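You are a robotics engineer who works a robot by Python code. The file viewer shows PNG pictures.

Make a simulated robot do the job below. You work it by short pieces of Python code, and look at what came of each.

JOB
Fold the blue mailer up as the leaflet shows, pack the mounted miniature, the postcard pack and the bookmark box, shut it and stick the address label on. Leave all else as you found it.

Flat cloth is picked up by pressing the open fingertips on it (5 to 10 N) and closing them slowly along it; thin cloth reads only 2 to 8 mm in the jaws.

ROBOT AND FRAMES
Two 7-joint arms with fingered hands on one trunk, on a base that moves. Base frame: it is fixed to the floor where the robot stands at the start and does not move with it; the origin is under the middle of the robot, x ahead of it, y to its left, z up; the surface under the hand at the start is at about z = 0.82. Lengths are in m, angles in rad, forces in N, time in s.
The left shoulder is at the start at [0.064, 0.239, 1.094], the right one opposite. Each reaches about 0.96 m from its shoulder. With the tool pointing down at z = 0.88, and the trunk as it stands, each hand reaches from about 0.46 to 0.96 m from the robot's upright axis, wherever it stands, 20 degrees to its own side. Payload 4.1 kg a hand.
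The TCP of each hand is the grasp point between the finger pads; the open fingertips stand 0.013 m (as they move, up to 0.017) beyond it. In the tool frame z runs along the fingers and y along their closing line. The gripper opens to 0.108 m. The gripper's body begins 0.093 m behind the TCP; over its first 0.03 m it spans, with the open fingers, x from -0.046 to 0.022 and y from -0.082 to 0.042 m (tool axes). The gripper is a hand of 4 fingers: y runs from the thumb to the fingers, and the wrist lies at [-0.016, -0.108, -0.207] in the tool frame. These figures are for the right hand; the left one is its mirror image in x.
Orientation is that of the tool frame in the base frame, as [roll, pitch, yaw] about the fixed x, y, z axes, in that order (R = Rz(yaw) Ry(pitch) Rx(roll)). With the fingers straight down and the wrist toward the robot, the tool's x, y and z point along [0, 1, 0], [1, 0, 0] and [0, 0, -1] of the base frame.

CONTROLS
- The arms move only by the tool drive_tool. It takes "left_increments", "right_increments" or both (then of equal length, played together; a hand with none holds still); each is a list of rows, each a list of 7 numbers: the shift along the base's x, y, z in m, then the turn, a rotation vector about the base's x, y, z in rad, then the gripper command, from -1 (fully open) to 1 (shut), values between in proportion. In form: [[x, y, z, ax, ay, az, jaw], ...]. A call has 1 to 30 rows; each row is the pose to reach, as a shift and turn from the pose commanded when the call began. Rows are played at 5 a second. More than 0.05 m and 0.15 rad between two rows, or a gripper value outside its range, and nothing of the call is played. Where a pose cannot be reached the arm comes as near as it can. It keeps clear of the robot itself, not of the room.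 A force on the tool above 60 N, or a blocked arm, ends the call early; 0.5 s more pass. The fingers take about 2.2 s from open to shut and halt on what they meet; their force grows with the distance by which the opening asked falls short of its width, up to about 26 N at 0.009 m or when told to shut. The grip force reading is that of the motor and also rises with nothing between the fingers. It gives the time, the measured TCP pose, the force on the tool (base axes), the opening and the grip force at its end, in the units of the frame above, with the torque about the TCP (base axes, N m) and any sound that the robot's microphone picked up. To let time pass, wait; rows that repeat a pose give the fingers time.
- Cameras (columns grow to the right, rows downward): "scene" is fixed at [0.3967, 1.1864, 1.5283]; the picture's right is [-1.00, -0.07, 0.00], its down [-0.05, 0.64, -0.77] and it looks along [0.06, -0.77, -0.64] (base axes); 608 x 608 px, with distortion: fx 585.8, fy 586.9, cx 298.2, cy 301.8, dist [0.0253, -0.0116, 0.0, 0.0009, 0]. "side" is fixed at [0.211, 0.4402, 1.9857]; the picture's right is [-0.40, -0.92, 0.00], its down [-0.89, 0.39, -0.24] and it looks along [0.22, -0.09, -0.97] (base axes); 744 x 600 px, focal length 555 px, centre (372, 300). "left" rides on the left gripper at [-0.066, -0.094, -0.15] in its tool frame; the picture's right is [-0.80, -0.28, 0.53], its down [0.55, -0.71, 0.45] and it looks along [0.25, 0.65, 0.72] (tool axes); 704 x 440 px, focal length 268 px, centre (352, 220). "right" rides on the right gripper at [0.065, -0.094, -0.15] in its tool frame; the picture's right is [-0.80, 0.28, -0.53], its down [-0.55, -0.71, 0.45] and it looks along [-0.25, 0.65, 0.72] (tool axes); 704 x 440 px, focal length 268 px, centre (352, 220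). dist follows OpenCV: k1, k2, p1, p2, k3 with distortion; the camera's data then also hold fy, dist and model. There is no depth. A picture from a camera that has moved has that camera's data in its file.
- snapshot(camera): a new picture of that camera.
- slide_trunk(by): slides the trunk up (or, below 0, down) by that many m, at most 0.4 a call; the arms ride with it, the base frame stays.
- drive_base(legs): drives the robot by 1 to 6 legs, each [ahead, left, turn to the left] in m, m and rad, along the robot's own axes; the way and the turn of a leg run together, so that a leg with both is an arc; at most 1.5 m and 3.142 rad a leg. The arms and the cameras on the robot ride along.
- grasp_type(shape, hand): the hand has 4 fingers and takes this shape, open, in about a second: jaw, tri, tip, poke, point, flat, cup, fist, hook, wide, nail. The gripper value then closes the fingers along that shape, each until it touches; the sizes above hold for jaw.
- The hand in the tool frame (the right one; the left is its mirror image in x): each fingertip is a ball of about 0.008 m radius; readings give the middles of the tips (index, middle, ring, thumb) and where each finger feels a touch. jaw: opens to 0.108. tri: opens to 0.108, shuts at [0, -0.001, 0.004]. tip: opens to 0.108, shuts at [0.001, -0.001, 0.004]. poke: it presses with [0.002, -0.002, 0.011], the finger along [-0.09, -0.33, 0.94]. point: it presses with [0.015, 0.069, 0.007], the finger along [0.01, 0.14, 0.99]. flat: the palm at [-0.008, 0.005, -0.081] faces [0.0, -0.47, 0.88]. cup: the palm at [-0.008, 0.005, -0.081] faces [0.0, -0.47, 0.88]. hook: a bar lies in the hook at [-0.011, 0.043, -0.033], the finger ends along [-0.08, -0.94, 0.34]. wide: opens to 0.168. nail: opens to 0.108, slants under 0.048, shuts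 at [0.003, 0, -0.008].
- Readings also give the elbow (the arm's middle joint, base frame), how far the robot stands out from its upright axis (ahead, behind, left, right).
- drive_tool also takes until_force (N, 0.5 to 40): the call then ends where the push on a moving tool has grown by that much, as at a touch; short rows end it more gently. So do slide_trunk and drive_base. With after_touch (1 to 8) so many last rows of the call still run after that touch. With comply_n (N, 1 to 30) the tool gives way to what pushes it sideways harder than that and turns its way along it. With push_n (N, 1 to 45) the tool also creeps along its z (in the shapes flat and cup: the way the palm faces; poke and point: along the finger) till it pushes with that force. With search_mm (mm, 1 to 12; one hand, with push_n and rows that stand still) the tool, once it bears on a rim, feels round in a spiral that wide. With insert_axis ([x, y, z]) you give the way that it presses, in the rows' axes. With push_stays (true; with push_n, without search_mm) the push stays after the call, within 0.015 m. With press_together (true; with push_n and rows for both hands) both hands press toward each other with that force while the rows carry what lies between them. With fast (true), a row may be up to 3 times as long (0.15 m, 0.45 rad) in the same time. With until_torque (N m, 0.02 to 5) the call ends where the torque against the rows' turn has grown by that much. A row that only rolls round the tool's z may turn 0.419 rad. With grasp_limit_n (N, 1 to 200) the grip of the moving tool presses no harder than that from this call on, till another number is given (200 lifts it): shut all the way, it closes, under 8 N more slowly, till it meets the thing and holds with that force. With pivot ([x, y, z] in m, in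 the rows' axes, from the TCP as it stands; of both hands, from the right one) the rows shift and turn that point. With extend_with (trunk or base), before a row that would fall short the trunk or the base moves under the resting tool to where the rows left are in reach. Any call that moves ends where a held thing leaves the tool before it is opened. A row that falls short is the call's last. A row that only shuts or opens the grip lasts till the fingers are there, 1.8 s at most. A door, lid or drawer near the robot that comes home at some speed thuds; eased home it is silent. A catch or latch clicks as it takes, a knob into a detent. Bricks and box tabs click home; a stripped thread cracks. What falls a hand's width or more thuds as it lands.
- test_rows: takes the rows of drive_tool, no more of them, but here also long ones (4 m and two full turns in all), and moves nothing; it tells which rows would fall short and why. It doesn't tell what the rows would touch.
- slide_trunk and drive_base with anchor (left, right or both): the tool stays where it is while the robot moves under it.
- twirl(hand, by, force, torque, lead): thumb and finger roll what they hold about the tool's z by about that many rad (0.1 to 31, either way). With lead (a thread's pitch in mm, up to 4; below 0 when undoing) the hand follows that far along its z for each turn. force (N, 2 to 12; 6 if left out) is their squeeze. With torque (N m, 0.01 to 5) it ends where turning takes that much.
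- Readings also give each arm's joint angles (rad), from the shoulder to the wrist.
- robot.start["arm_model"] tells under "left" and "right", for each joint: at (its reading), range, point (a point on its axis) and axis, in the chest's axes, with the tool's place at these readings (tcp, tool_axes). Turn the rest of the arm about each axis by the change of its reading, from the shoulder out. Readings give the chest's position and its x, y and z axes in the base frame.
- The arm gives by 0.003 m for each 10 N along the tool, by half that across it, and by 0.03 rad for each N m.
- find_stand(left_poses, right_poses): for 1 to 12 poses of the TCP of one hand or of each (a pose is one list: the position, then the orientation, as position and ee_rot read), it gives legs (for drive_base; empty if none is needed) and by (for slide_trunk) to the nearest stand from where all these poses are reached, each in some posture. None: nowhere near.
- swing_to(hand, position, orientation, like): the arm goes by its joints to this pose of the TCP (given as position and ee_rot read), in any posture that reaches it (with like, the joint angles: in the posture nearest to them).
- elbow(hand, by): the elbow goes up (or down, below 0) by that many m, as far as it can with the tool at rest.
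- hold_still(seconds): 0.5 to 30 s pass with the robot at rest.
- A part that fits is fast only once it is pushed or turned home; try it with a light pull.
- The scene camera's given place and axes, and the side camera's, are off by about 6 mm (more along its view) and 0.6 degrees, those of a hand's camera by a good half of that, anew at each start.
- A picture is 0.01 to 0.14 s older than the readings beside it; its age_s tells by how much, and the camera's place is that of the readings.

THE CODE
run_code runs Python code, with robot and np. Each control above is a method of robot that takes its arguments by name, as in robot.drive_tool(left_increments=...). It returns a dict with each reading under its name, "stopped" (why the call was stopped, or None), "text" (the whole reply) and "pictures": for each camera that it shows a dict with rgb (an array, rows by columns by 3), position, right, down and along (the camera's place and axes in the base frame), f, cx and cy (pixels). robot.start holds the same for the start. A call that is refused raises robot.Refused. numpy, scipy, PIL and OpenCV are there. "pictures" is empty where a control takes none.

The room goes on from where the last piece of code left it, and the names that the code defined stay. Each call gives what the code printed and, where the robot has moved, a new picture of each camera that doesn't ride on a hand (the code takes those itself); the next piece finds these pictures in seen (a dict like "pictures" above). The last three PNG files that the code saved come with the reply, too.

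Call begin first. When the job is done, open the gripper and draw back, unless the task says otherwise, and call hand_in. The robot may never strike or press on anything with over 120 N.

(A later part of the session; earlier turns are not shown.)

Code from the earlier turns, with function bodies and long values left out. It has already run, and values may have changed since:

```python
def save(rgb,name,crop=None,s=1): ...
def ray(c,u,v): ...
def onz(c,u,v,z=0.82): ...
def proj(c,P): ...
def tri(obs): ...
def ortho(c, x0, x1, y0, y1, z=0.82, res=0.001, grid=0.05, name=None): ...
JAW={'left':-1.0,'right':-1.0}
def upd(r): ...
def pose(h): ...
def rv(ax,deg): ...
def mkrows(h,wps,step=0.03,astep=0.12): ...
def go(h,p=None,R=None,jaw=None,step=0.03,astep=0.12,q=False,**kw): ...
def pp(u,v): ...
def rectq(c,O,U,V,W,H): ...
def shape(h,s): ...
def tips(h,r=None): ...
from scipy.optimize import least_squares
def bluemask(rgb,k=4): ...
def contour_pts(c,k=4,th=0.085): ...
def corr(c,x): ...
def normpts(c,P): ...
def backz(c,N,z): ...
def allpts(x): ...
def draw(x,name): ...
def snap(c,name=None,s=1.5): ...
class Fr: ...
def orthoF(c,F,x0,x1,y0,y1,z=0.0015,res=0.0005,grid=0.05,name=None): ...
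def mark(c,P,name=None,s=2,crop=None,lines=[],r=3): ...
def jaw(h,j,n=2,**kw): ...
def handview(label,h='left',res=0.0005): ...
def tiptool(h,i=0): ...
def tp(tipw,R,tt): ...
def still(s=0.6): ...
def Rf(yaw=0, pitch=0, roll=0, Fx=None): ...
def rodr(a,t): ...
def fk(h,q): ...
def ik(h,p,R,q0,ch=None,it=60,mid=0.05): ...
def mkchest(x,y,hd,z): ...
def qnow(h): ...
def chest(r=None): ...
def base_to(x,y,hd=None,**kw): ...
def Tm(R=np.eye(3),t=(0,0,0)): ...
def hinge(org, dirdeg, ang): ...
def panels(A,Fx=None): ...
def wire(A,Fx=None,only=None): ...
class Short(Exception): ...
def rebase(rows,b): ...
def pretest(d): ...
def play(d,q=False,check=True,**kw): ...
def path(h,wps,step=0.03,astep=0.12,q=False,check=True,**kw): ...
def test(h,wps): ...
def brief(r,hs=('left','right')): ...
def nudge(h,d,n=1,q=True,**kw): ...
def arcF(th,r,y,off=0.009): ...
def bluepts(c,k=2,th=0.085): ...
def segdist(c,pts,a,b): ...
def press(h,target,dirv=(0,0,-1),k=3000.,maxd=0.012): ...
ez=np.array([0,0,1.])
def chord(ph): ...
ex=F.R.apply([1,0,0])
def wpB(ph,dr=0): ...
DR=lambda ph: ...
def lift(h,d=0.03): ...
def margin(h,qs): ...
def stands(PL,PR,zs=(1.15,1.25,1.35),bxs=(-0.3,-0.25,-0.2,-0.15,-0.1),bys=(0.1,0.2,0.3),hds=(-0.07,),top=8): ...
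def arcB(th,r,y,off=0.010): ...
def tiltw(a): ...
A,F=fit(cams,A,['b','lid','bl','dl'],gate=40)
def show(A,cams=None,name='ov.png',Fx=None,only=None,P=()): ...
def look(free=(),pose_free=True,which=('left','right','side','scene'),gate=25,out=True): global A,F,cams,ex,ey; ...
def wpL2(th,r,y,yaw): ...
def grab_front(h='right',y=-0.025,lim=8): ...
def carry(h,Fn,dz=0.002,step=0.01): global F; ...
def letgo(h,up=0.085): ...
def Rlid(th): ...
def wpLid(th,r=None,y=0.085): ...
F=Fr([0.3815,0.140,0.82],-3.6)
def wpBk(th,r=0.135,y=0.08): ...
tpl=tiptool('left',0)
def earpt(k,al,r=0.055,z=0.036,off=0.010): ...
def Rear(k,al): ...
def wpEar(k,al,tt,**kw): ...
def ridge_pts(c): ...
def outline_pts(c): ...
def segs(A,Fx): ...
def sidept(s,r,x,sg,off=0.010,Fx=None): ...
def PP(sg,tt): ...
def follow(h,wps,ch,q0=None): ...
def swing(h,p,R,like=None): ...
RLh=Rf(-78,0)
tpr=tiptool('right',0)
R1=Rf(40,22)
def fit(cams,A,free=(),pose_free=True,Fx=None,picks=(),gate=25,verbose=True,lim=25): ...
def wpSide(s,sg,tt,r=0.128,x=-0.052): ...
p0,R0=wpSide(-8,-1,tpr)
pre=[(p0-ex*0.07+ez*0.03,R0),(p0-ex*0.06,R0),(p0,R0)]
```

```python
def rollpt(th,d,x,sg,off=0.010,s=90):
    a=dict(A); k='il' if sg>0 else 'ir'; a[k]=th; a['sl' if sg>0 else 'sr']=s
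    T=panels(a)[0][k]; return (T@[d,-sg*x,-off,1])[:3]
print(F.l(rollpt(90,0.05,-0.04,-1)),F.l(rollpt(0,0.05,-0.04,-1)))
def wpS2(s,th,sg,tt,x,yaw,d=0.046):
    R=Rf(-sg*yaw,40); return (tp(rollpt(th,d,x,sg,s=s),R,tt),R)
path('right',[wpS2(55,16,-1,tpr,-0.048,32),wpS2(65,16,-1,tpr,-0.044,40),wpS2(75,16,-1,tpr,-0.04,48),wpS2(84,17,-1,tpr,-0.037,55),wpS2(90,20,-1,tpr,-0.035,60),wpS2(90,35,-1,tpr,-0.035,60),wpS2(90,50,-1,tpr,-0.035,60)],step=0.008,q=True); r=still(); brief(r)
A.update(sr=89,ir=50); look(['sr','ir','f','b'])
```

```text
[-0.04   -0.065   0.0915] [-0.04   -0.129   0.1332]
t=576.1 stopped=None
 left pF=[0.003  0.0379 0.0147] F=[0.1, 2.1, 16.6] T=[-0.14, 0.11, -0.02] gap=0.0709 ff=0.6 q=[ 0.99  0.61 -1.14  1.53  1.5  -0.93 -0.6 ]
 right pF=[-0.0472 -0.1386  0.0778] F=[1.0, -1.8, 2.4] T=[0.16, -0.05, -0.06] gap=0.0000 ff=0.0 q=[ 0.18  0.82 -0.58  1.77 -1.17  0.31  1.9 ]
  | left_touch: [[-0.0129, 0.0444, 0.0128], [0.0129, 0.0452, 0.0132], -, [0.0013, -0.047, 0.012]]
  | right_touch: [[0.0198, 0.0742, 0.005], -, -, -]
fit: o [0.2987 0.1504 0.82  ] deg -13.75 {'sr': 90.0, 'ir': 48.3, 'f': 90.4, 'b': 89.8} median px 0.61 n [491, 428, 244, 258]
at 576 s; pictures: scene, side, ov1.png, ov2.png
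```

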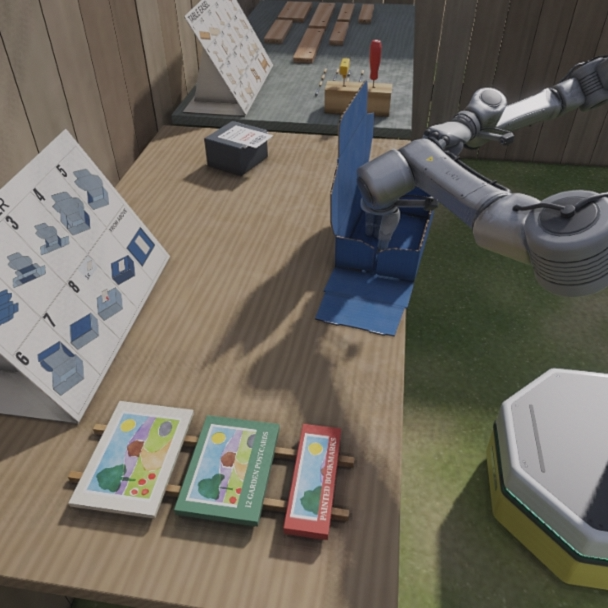

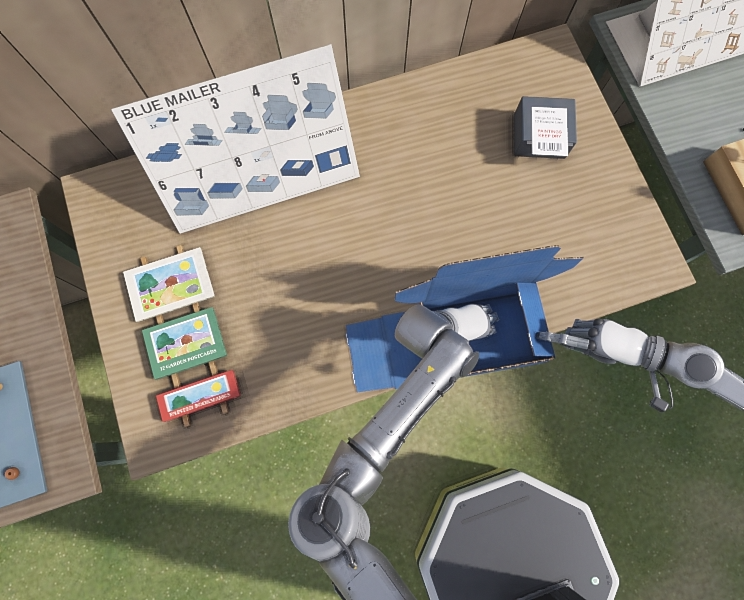

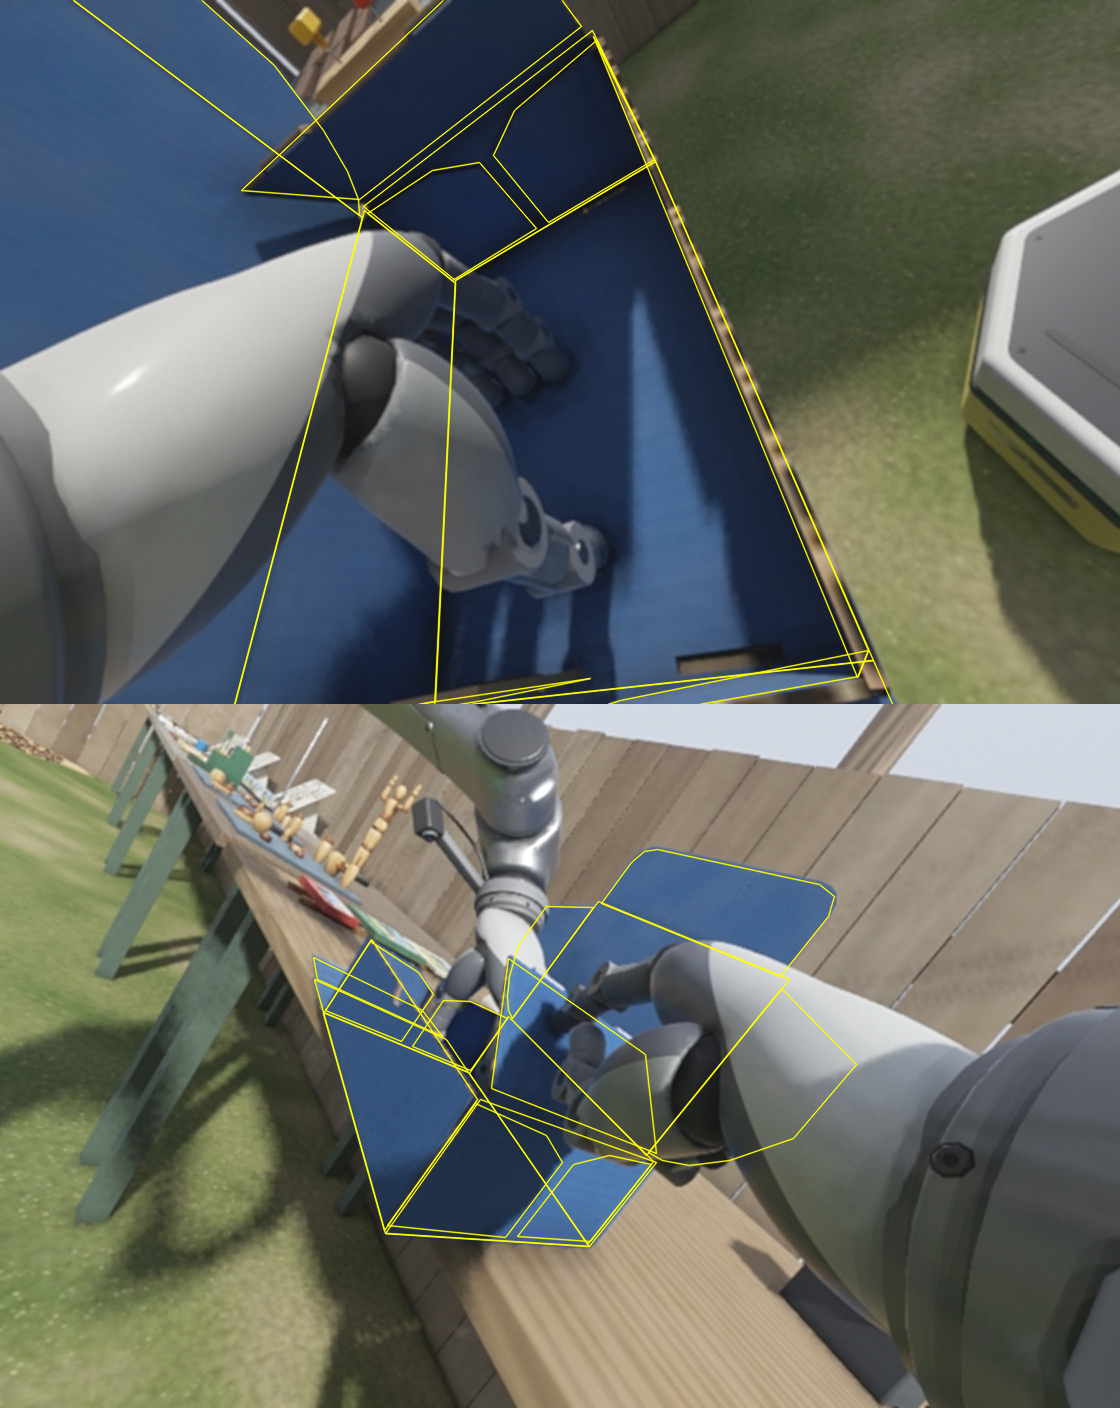

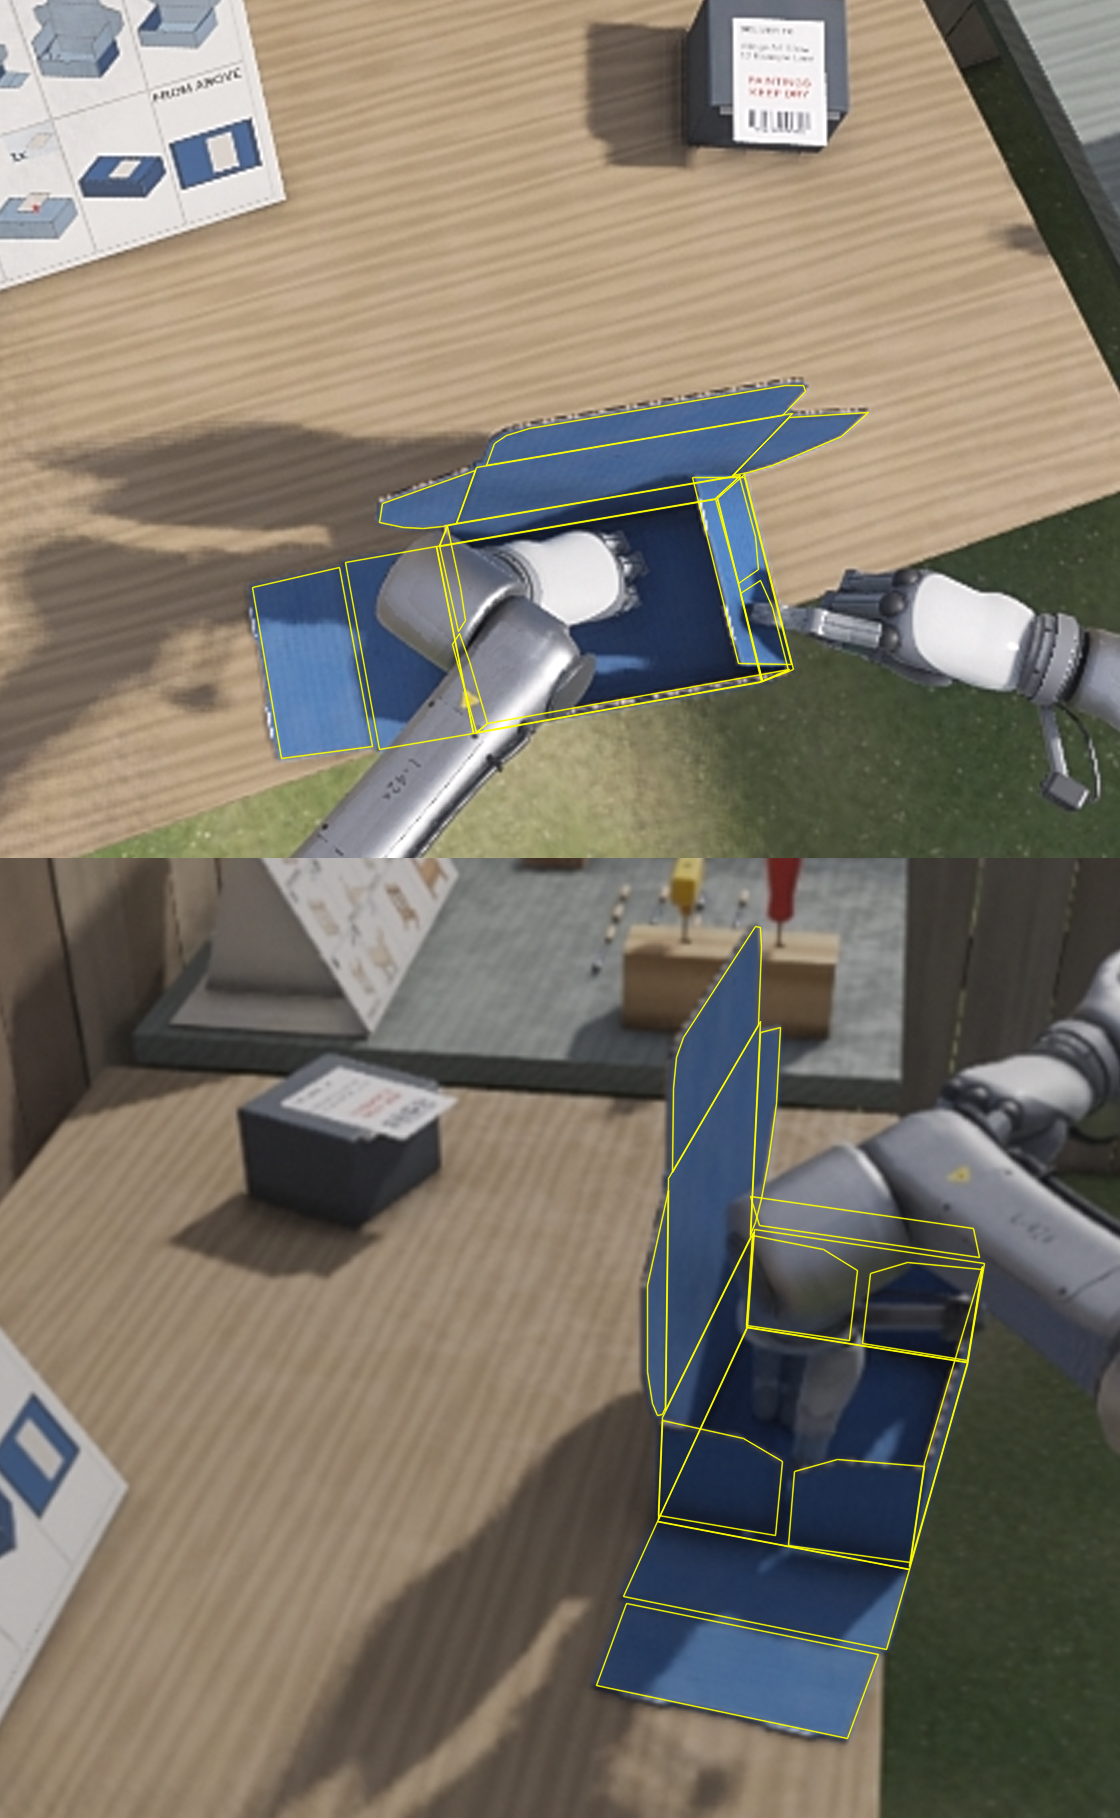

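```python
print(A, F.o if hasattr(F,'o') else None, JAW)
c1=snap('side','side.png'); c2=snap('scene','scene.png')
```

```text
{'f': 90.43356882043845, 'b': 89.75939866052438, 'fl': 86, 'fr': 89, 'bl': 91, 'br': 89, 'lid': np.float64(-1.3541206558724432), 'tuck': 0, 'dl': np.float64(5.398898536685531), 'dr': 0, 'sl': 0, 'sr': 89.9841921968486, 'il': 0, 'ir': 48.30956891810637} [0.2987 0.1504 0.82  ] {'left': -0.4, 'right': -1.0}
at 576 s; pictures: side.png, scene.png
```

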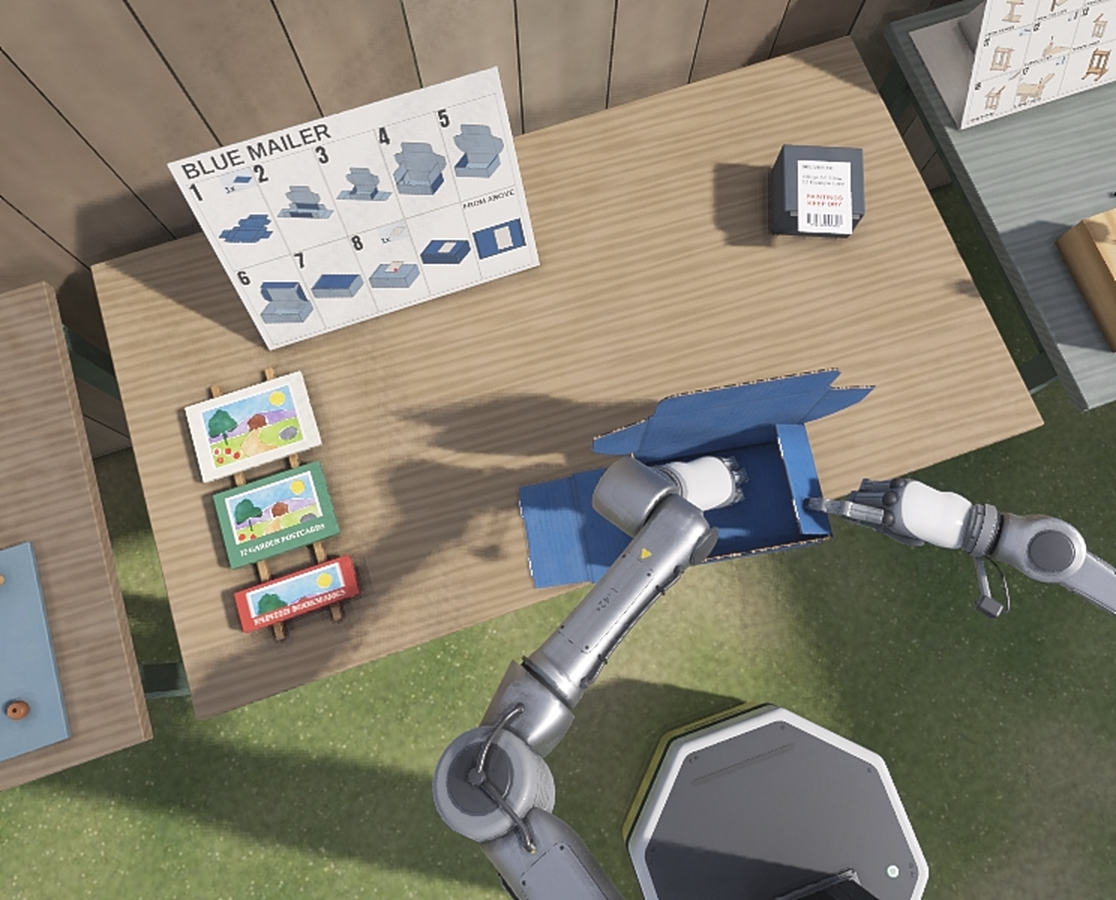

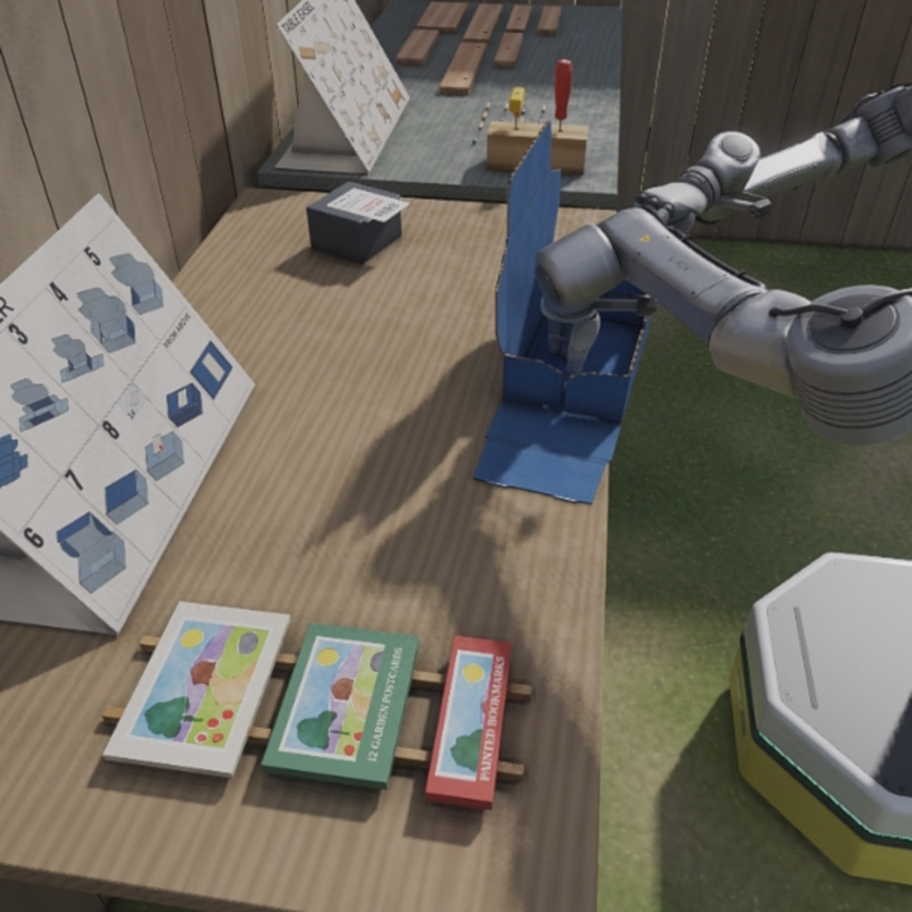

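```python
print(tpl,tpr)
r=still(0.6); brief(r)
c1=snap('left','l.png'); c2=snap('right','r.png')
```

```text
[-0.0159  0.0678  0.0001] [ 0.0146  0.0664 -0.0005]
t=576.7 stopped=None
 left pF=[0.0029 0.038  0.0147] F=[0.5, 0.5, 17.4] T=[-0.08, 0.13, -0.07] gap=0.0709 ff=1.0 q=[ 0.99  0.61 -1.14  1.53  1.5  -0.93 -0.6 ]
 right pF=[-0.0472 -0.1384  0.0778] F=[1.5, -1.6, 1.4] T=[0.15, -0.03, -0.07] gap=0.0000 ff=0.1 q=[ 0.18  0.82 -0.58  1.77 -1.17  0.31  1.9 ]
  | left_touch: [[-0.0128, 0.0436, 0.0125], [0.0122, 0.0454, 0.0131], -, [0.0012, -0.047, 0.0116]]
  | right_touch: [[0.02, 0.0728, 0.0062], -, -, -]
at 577 s; pictures: scene, side, l.png, r.png
```

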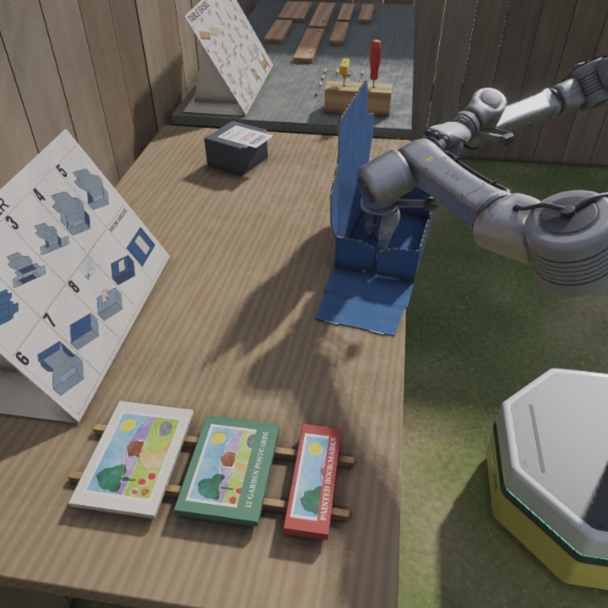

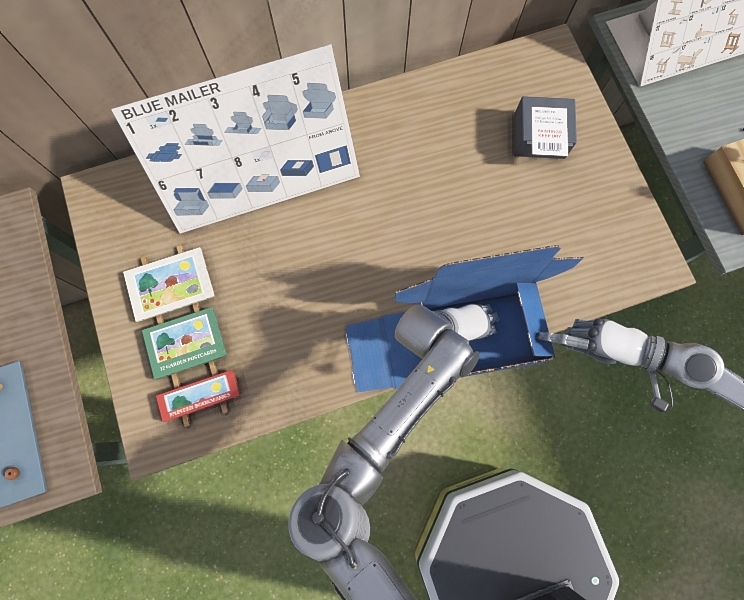

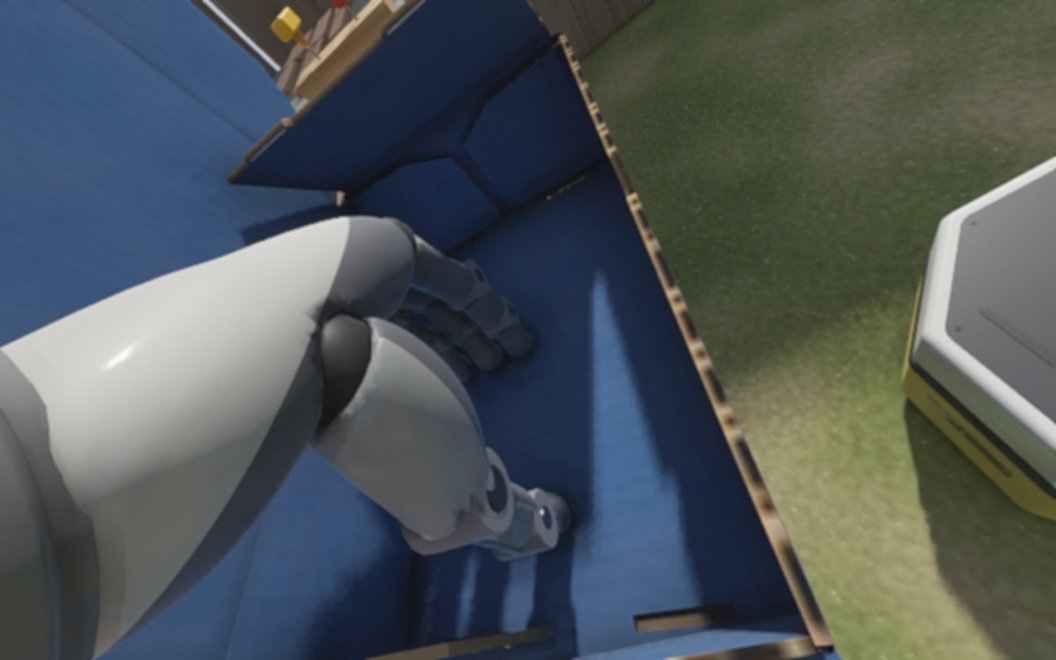

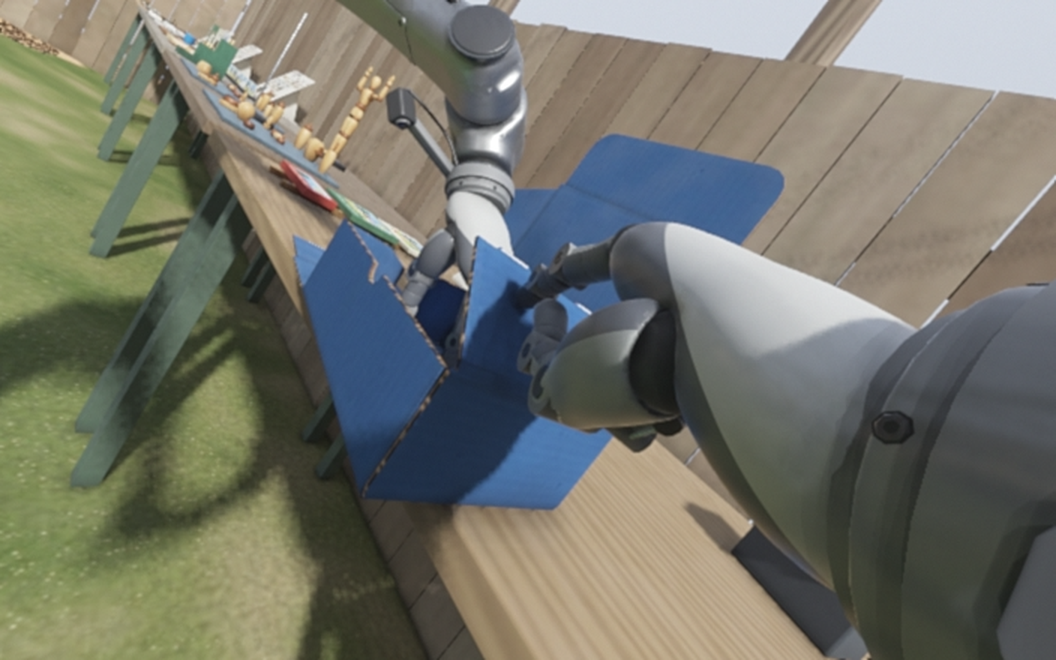

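```python
for th,x,yw in ((62,-0.033,62),(76,-0.031,64),(88,-0.03,66)):
    r=path('right',[wpS2(90,th,-1,tpr,x,yw)],step=0.006,q=True); r=still(0.5); print(th,F.R.inv().apply(r['right_force']),F.R.inv().apply(r['left_force']),r['stopped'])
A['ir']=86
look(['ir','sr'],pose_free=True); print(A,F.o,F.deg)
```

```text
62 [ 0.4578 -0.6086  1.9   ] [ 1.3361  0.43   17.1   ] None
76 [-0.7336 -1.2091  2.6   ] [-0.4578  0.6086 16.5   ] None
88 [ 0.2595 -1.4808  2.2   ] [ 0.4164  0.8226 16.6   ] None
fit: o [0.2984 0.1503 0.82  ] deg -13.90 {'ir': 83.0, 'sr': 91.7} median px 0.80 n [512, 465, 246, 255]
{'f': 90.43356882043845, 'b': 89.75939866052438, 'fl': 86, 'fr': 89, 'bl': 91, 'br': 89, 'lid': np.float64(-1.3541206558724432), 'tuck': 0, 'dl': np.float64(5.398898536685531), 'dr': 0, 'sl': 0, 'sr': 91.70820237920593, 'il': 0, 'ir': 83.02340183990897} [0.2984 0.1503 0.82  ] -13.898014391052673
at 581 s; pictures: scene, side, ov1.png, ov2.png
```

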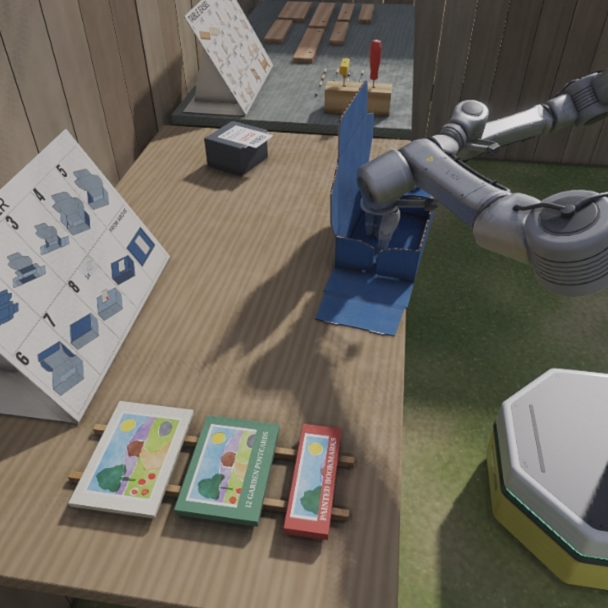

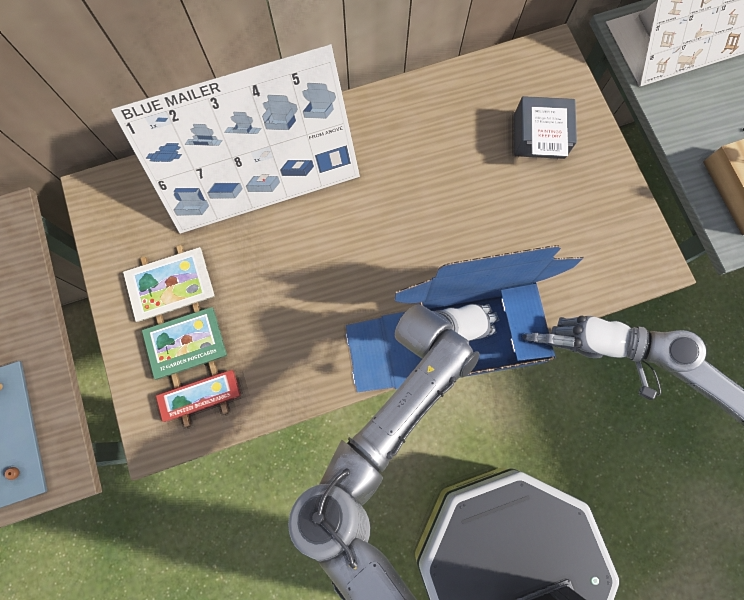

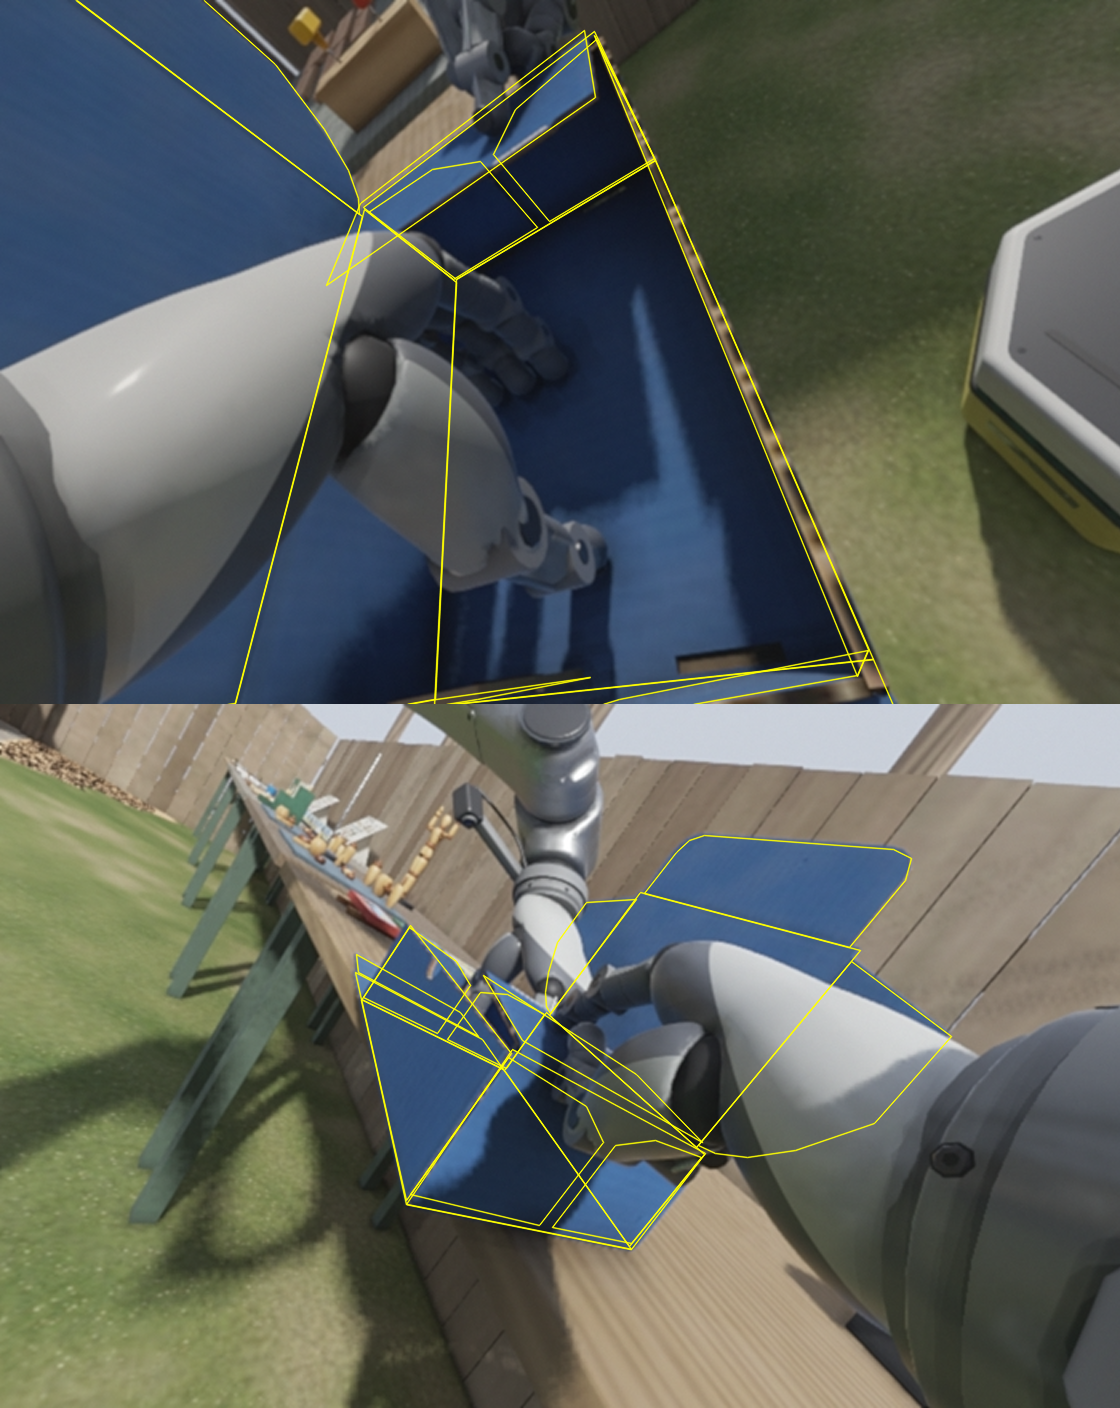

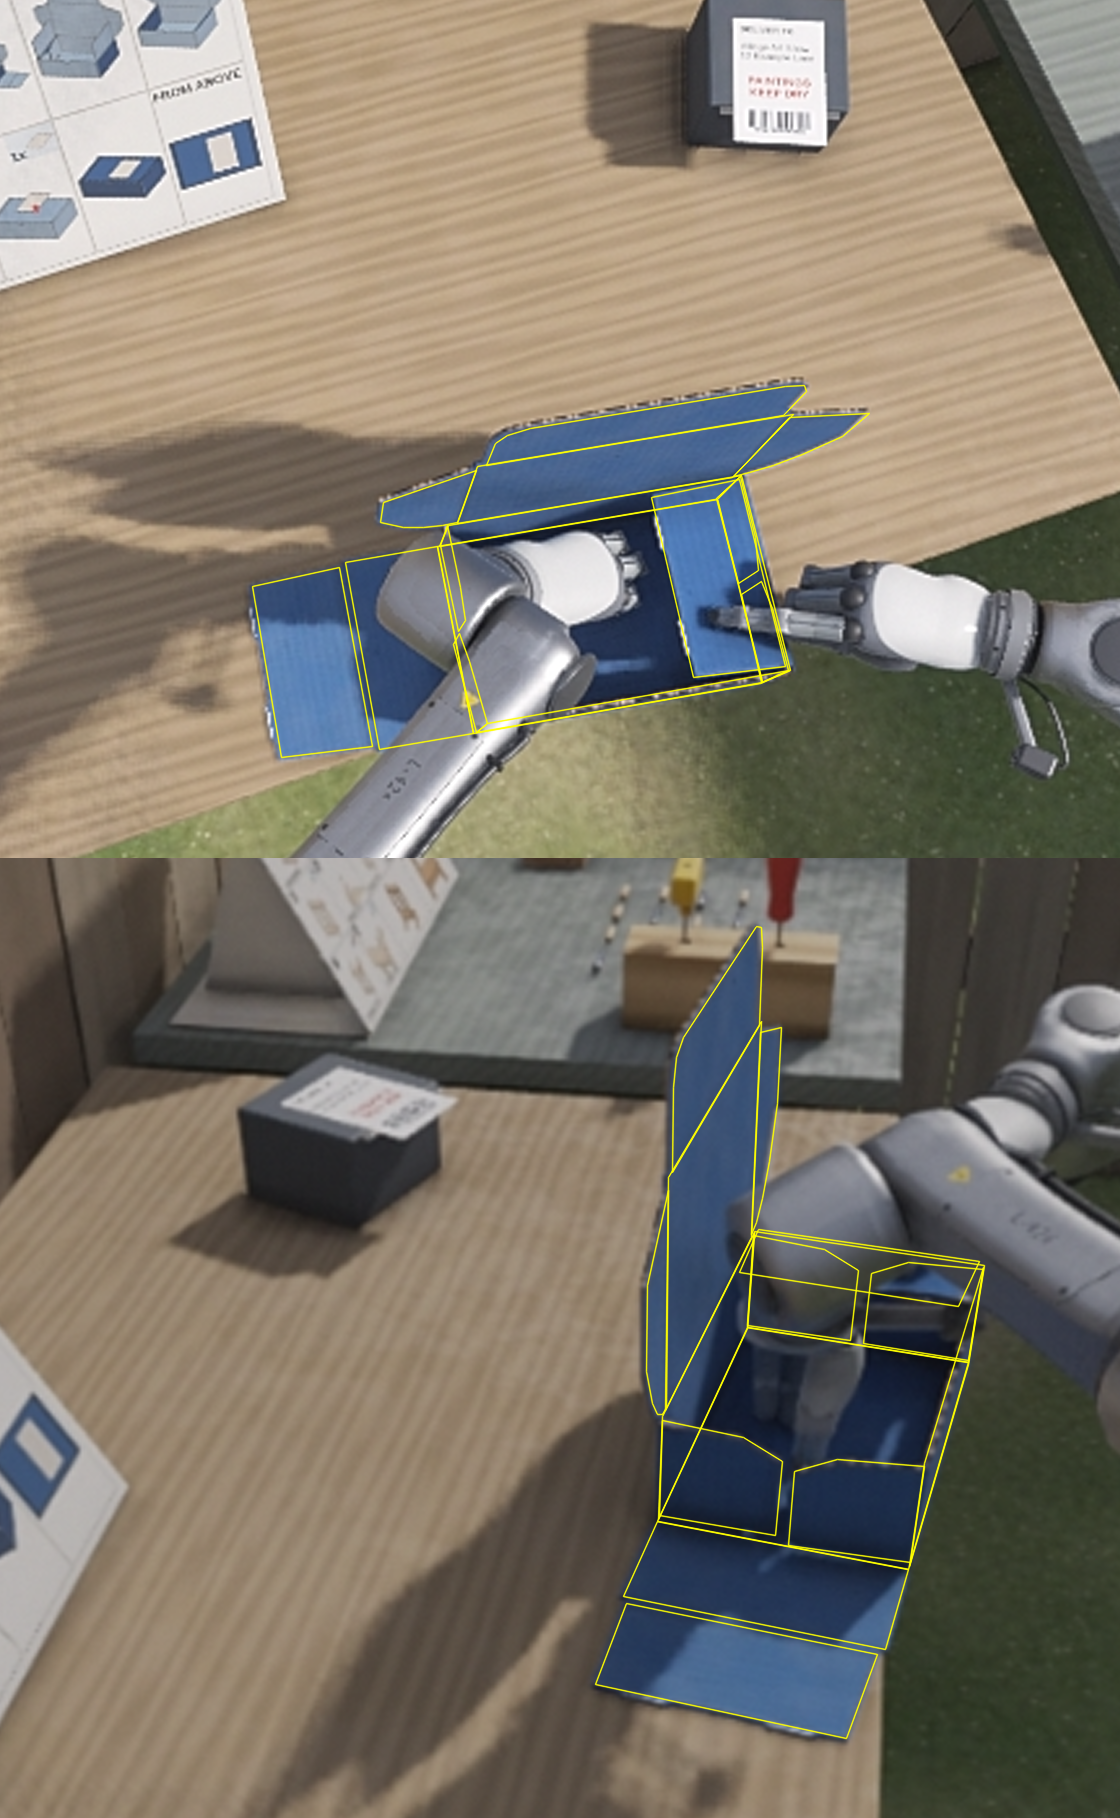

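```python
wps=[wpS2(90,60,-1,tpr,-0.033,64),wpS2(85,40,-1,tpr,-0.035,62),wpS2(70,25,-1,tpr,-0.035,60),wpS2(52,15,-1,tpr,-0.035,56),wpS2(42,5,-1,tpr,-0.035,54)]
print(test('right',wps))
r=path('right',wps,step=0.012)
A['sr']=57;A['ir']=25
look(['ir','sr'],pose_free=True,gate=40); print(A,F.o,F.deg)
```

```text
every row is in reach
True
t=585.0 stopped=None
 right pF=[-0.0546 -0.2698  0.0378] F=[0.9, -0.6, 0.3] T=[-0.01, -0.01, 0.01] gap=0.0001 ff=0.1 q=[-0.1   0.78 -0.28  1.7  -0.98  0.51  1.59]
  | left_touch: [[-0.0131, 0.0448, 0.0131], [0.0131, 0.0445, 0.013], -, [0.0008, -0.0487, 0.0125]]
fit: o [0.299  0.1506 0.82  ] deg -13.50 {'ir': 0.0, 'sr': 63.6} median px 0.64 n [485, 347, 348, 253]
{'f': 90.43356882043845, 'b': 89.75939866052438, 'fl': 86, 'fr': 89, 'bl': 91, 'br': 89, 'lid': np.float64(-1.3541206558724432), 'tuck': 0, 'dl': np.float64(5.398898536685531), 'dr': 0, 'sl': 0, 'sr': 63.56399389249748, 'il': 0, 'ir': 1.3677947663381929e-12} [0.299  0.1506 0.82  ] -13.504388562074979
at 585 s; pictures: scene, side, ov1.png, ov2.png
```

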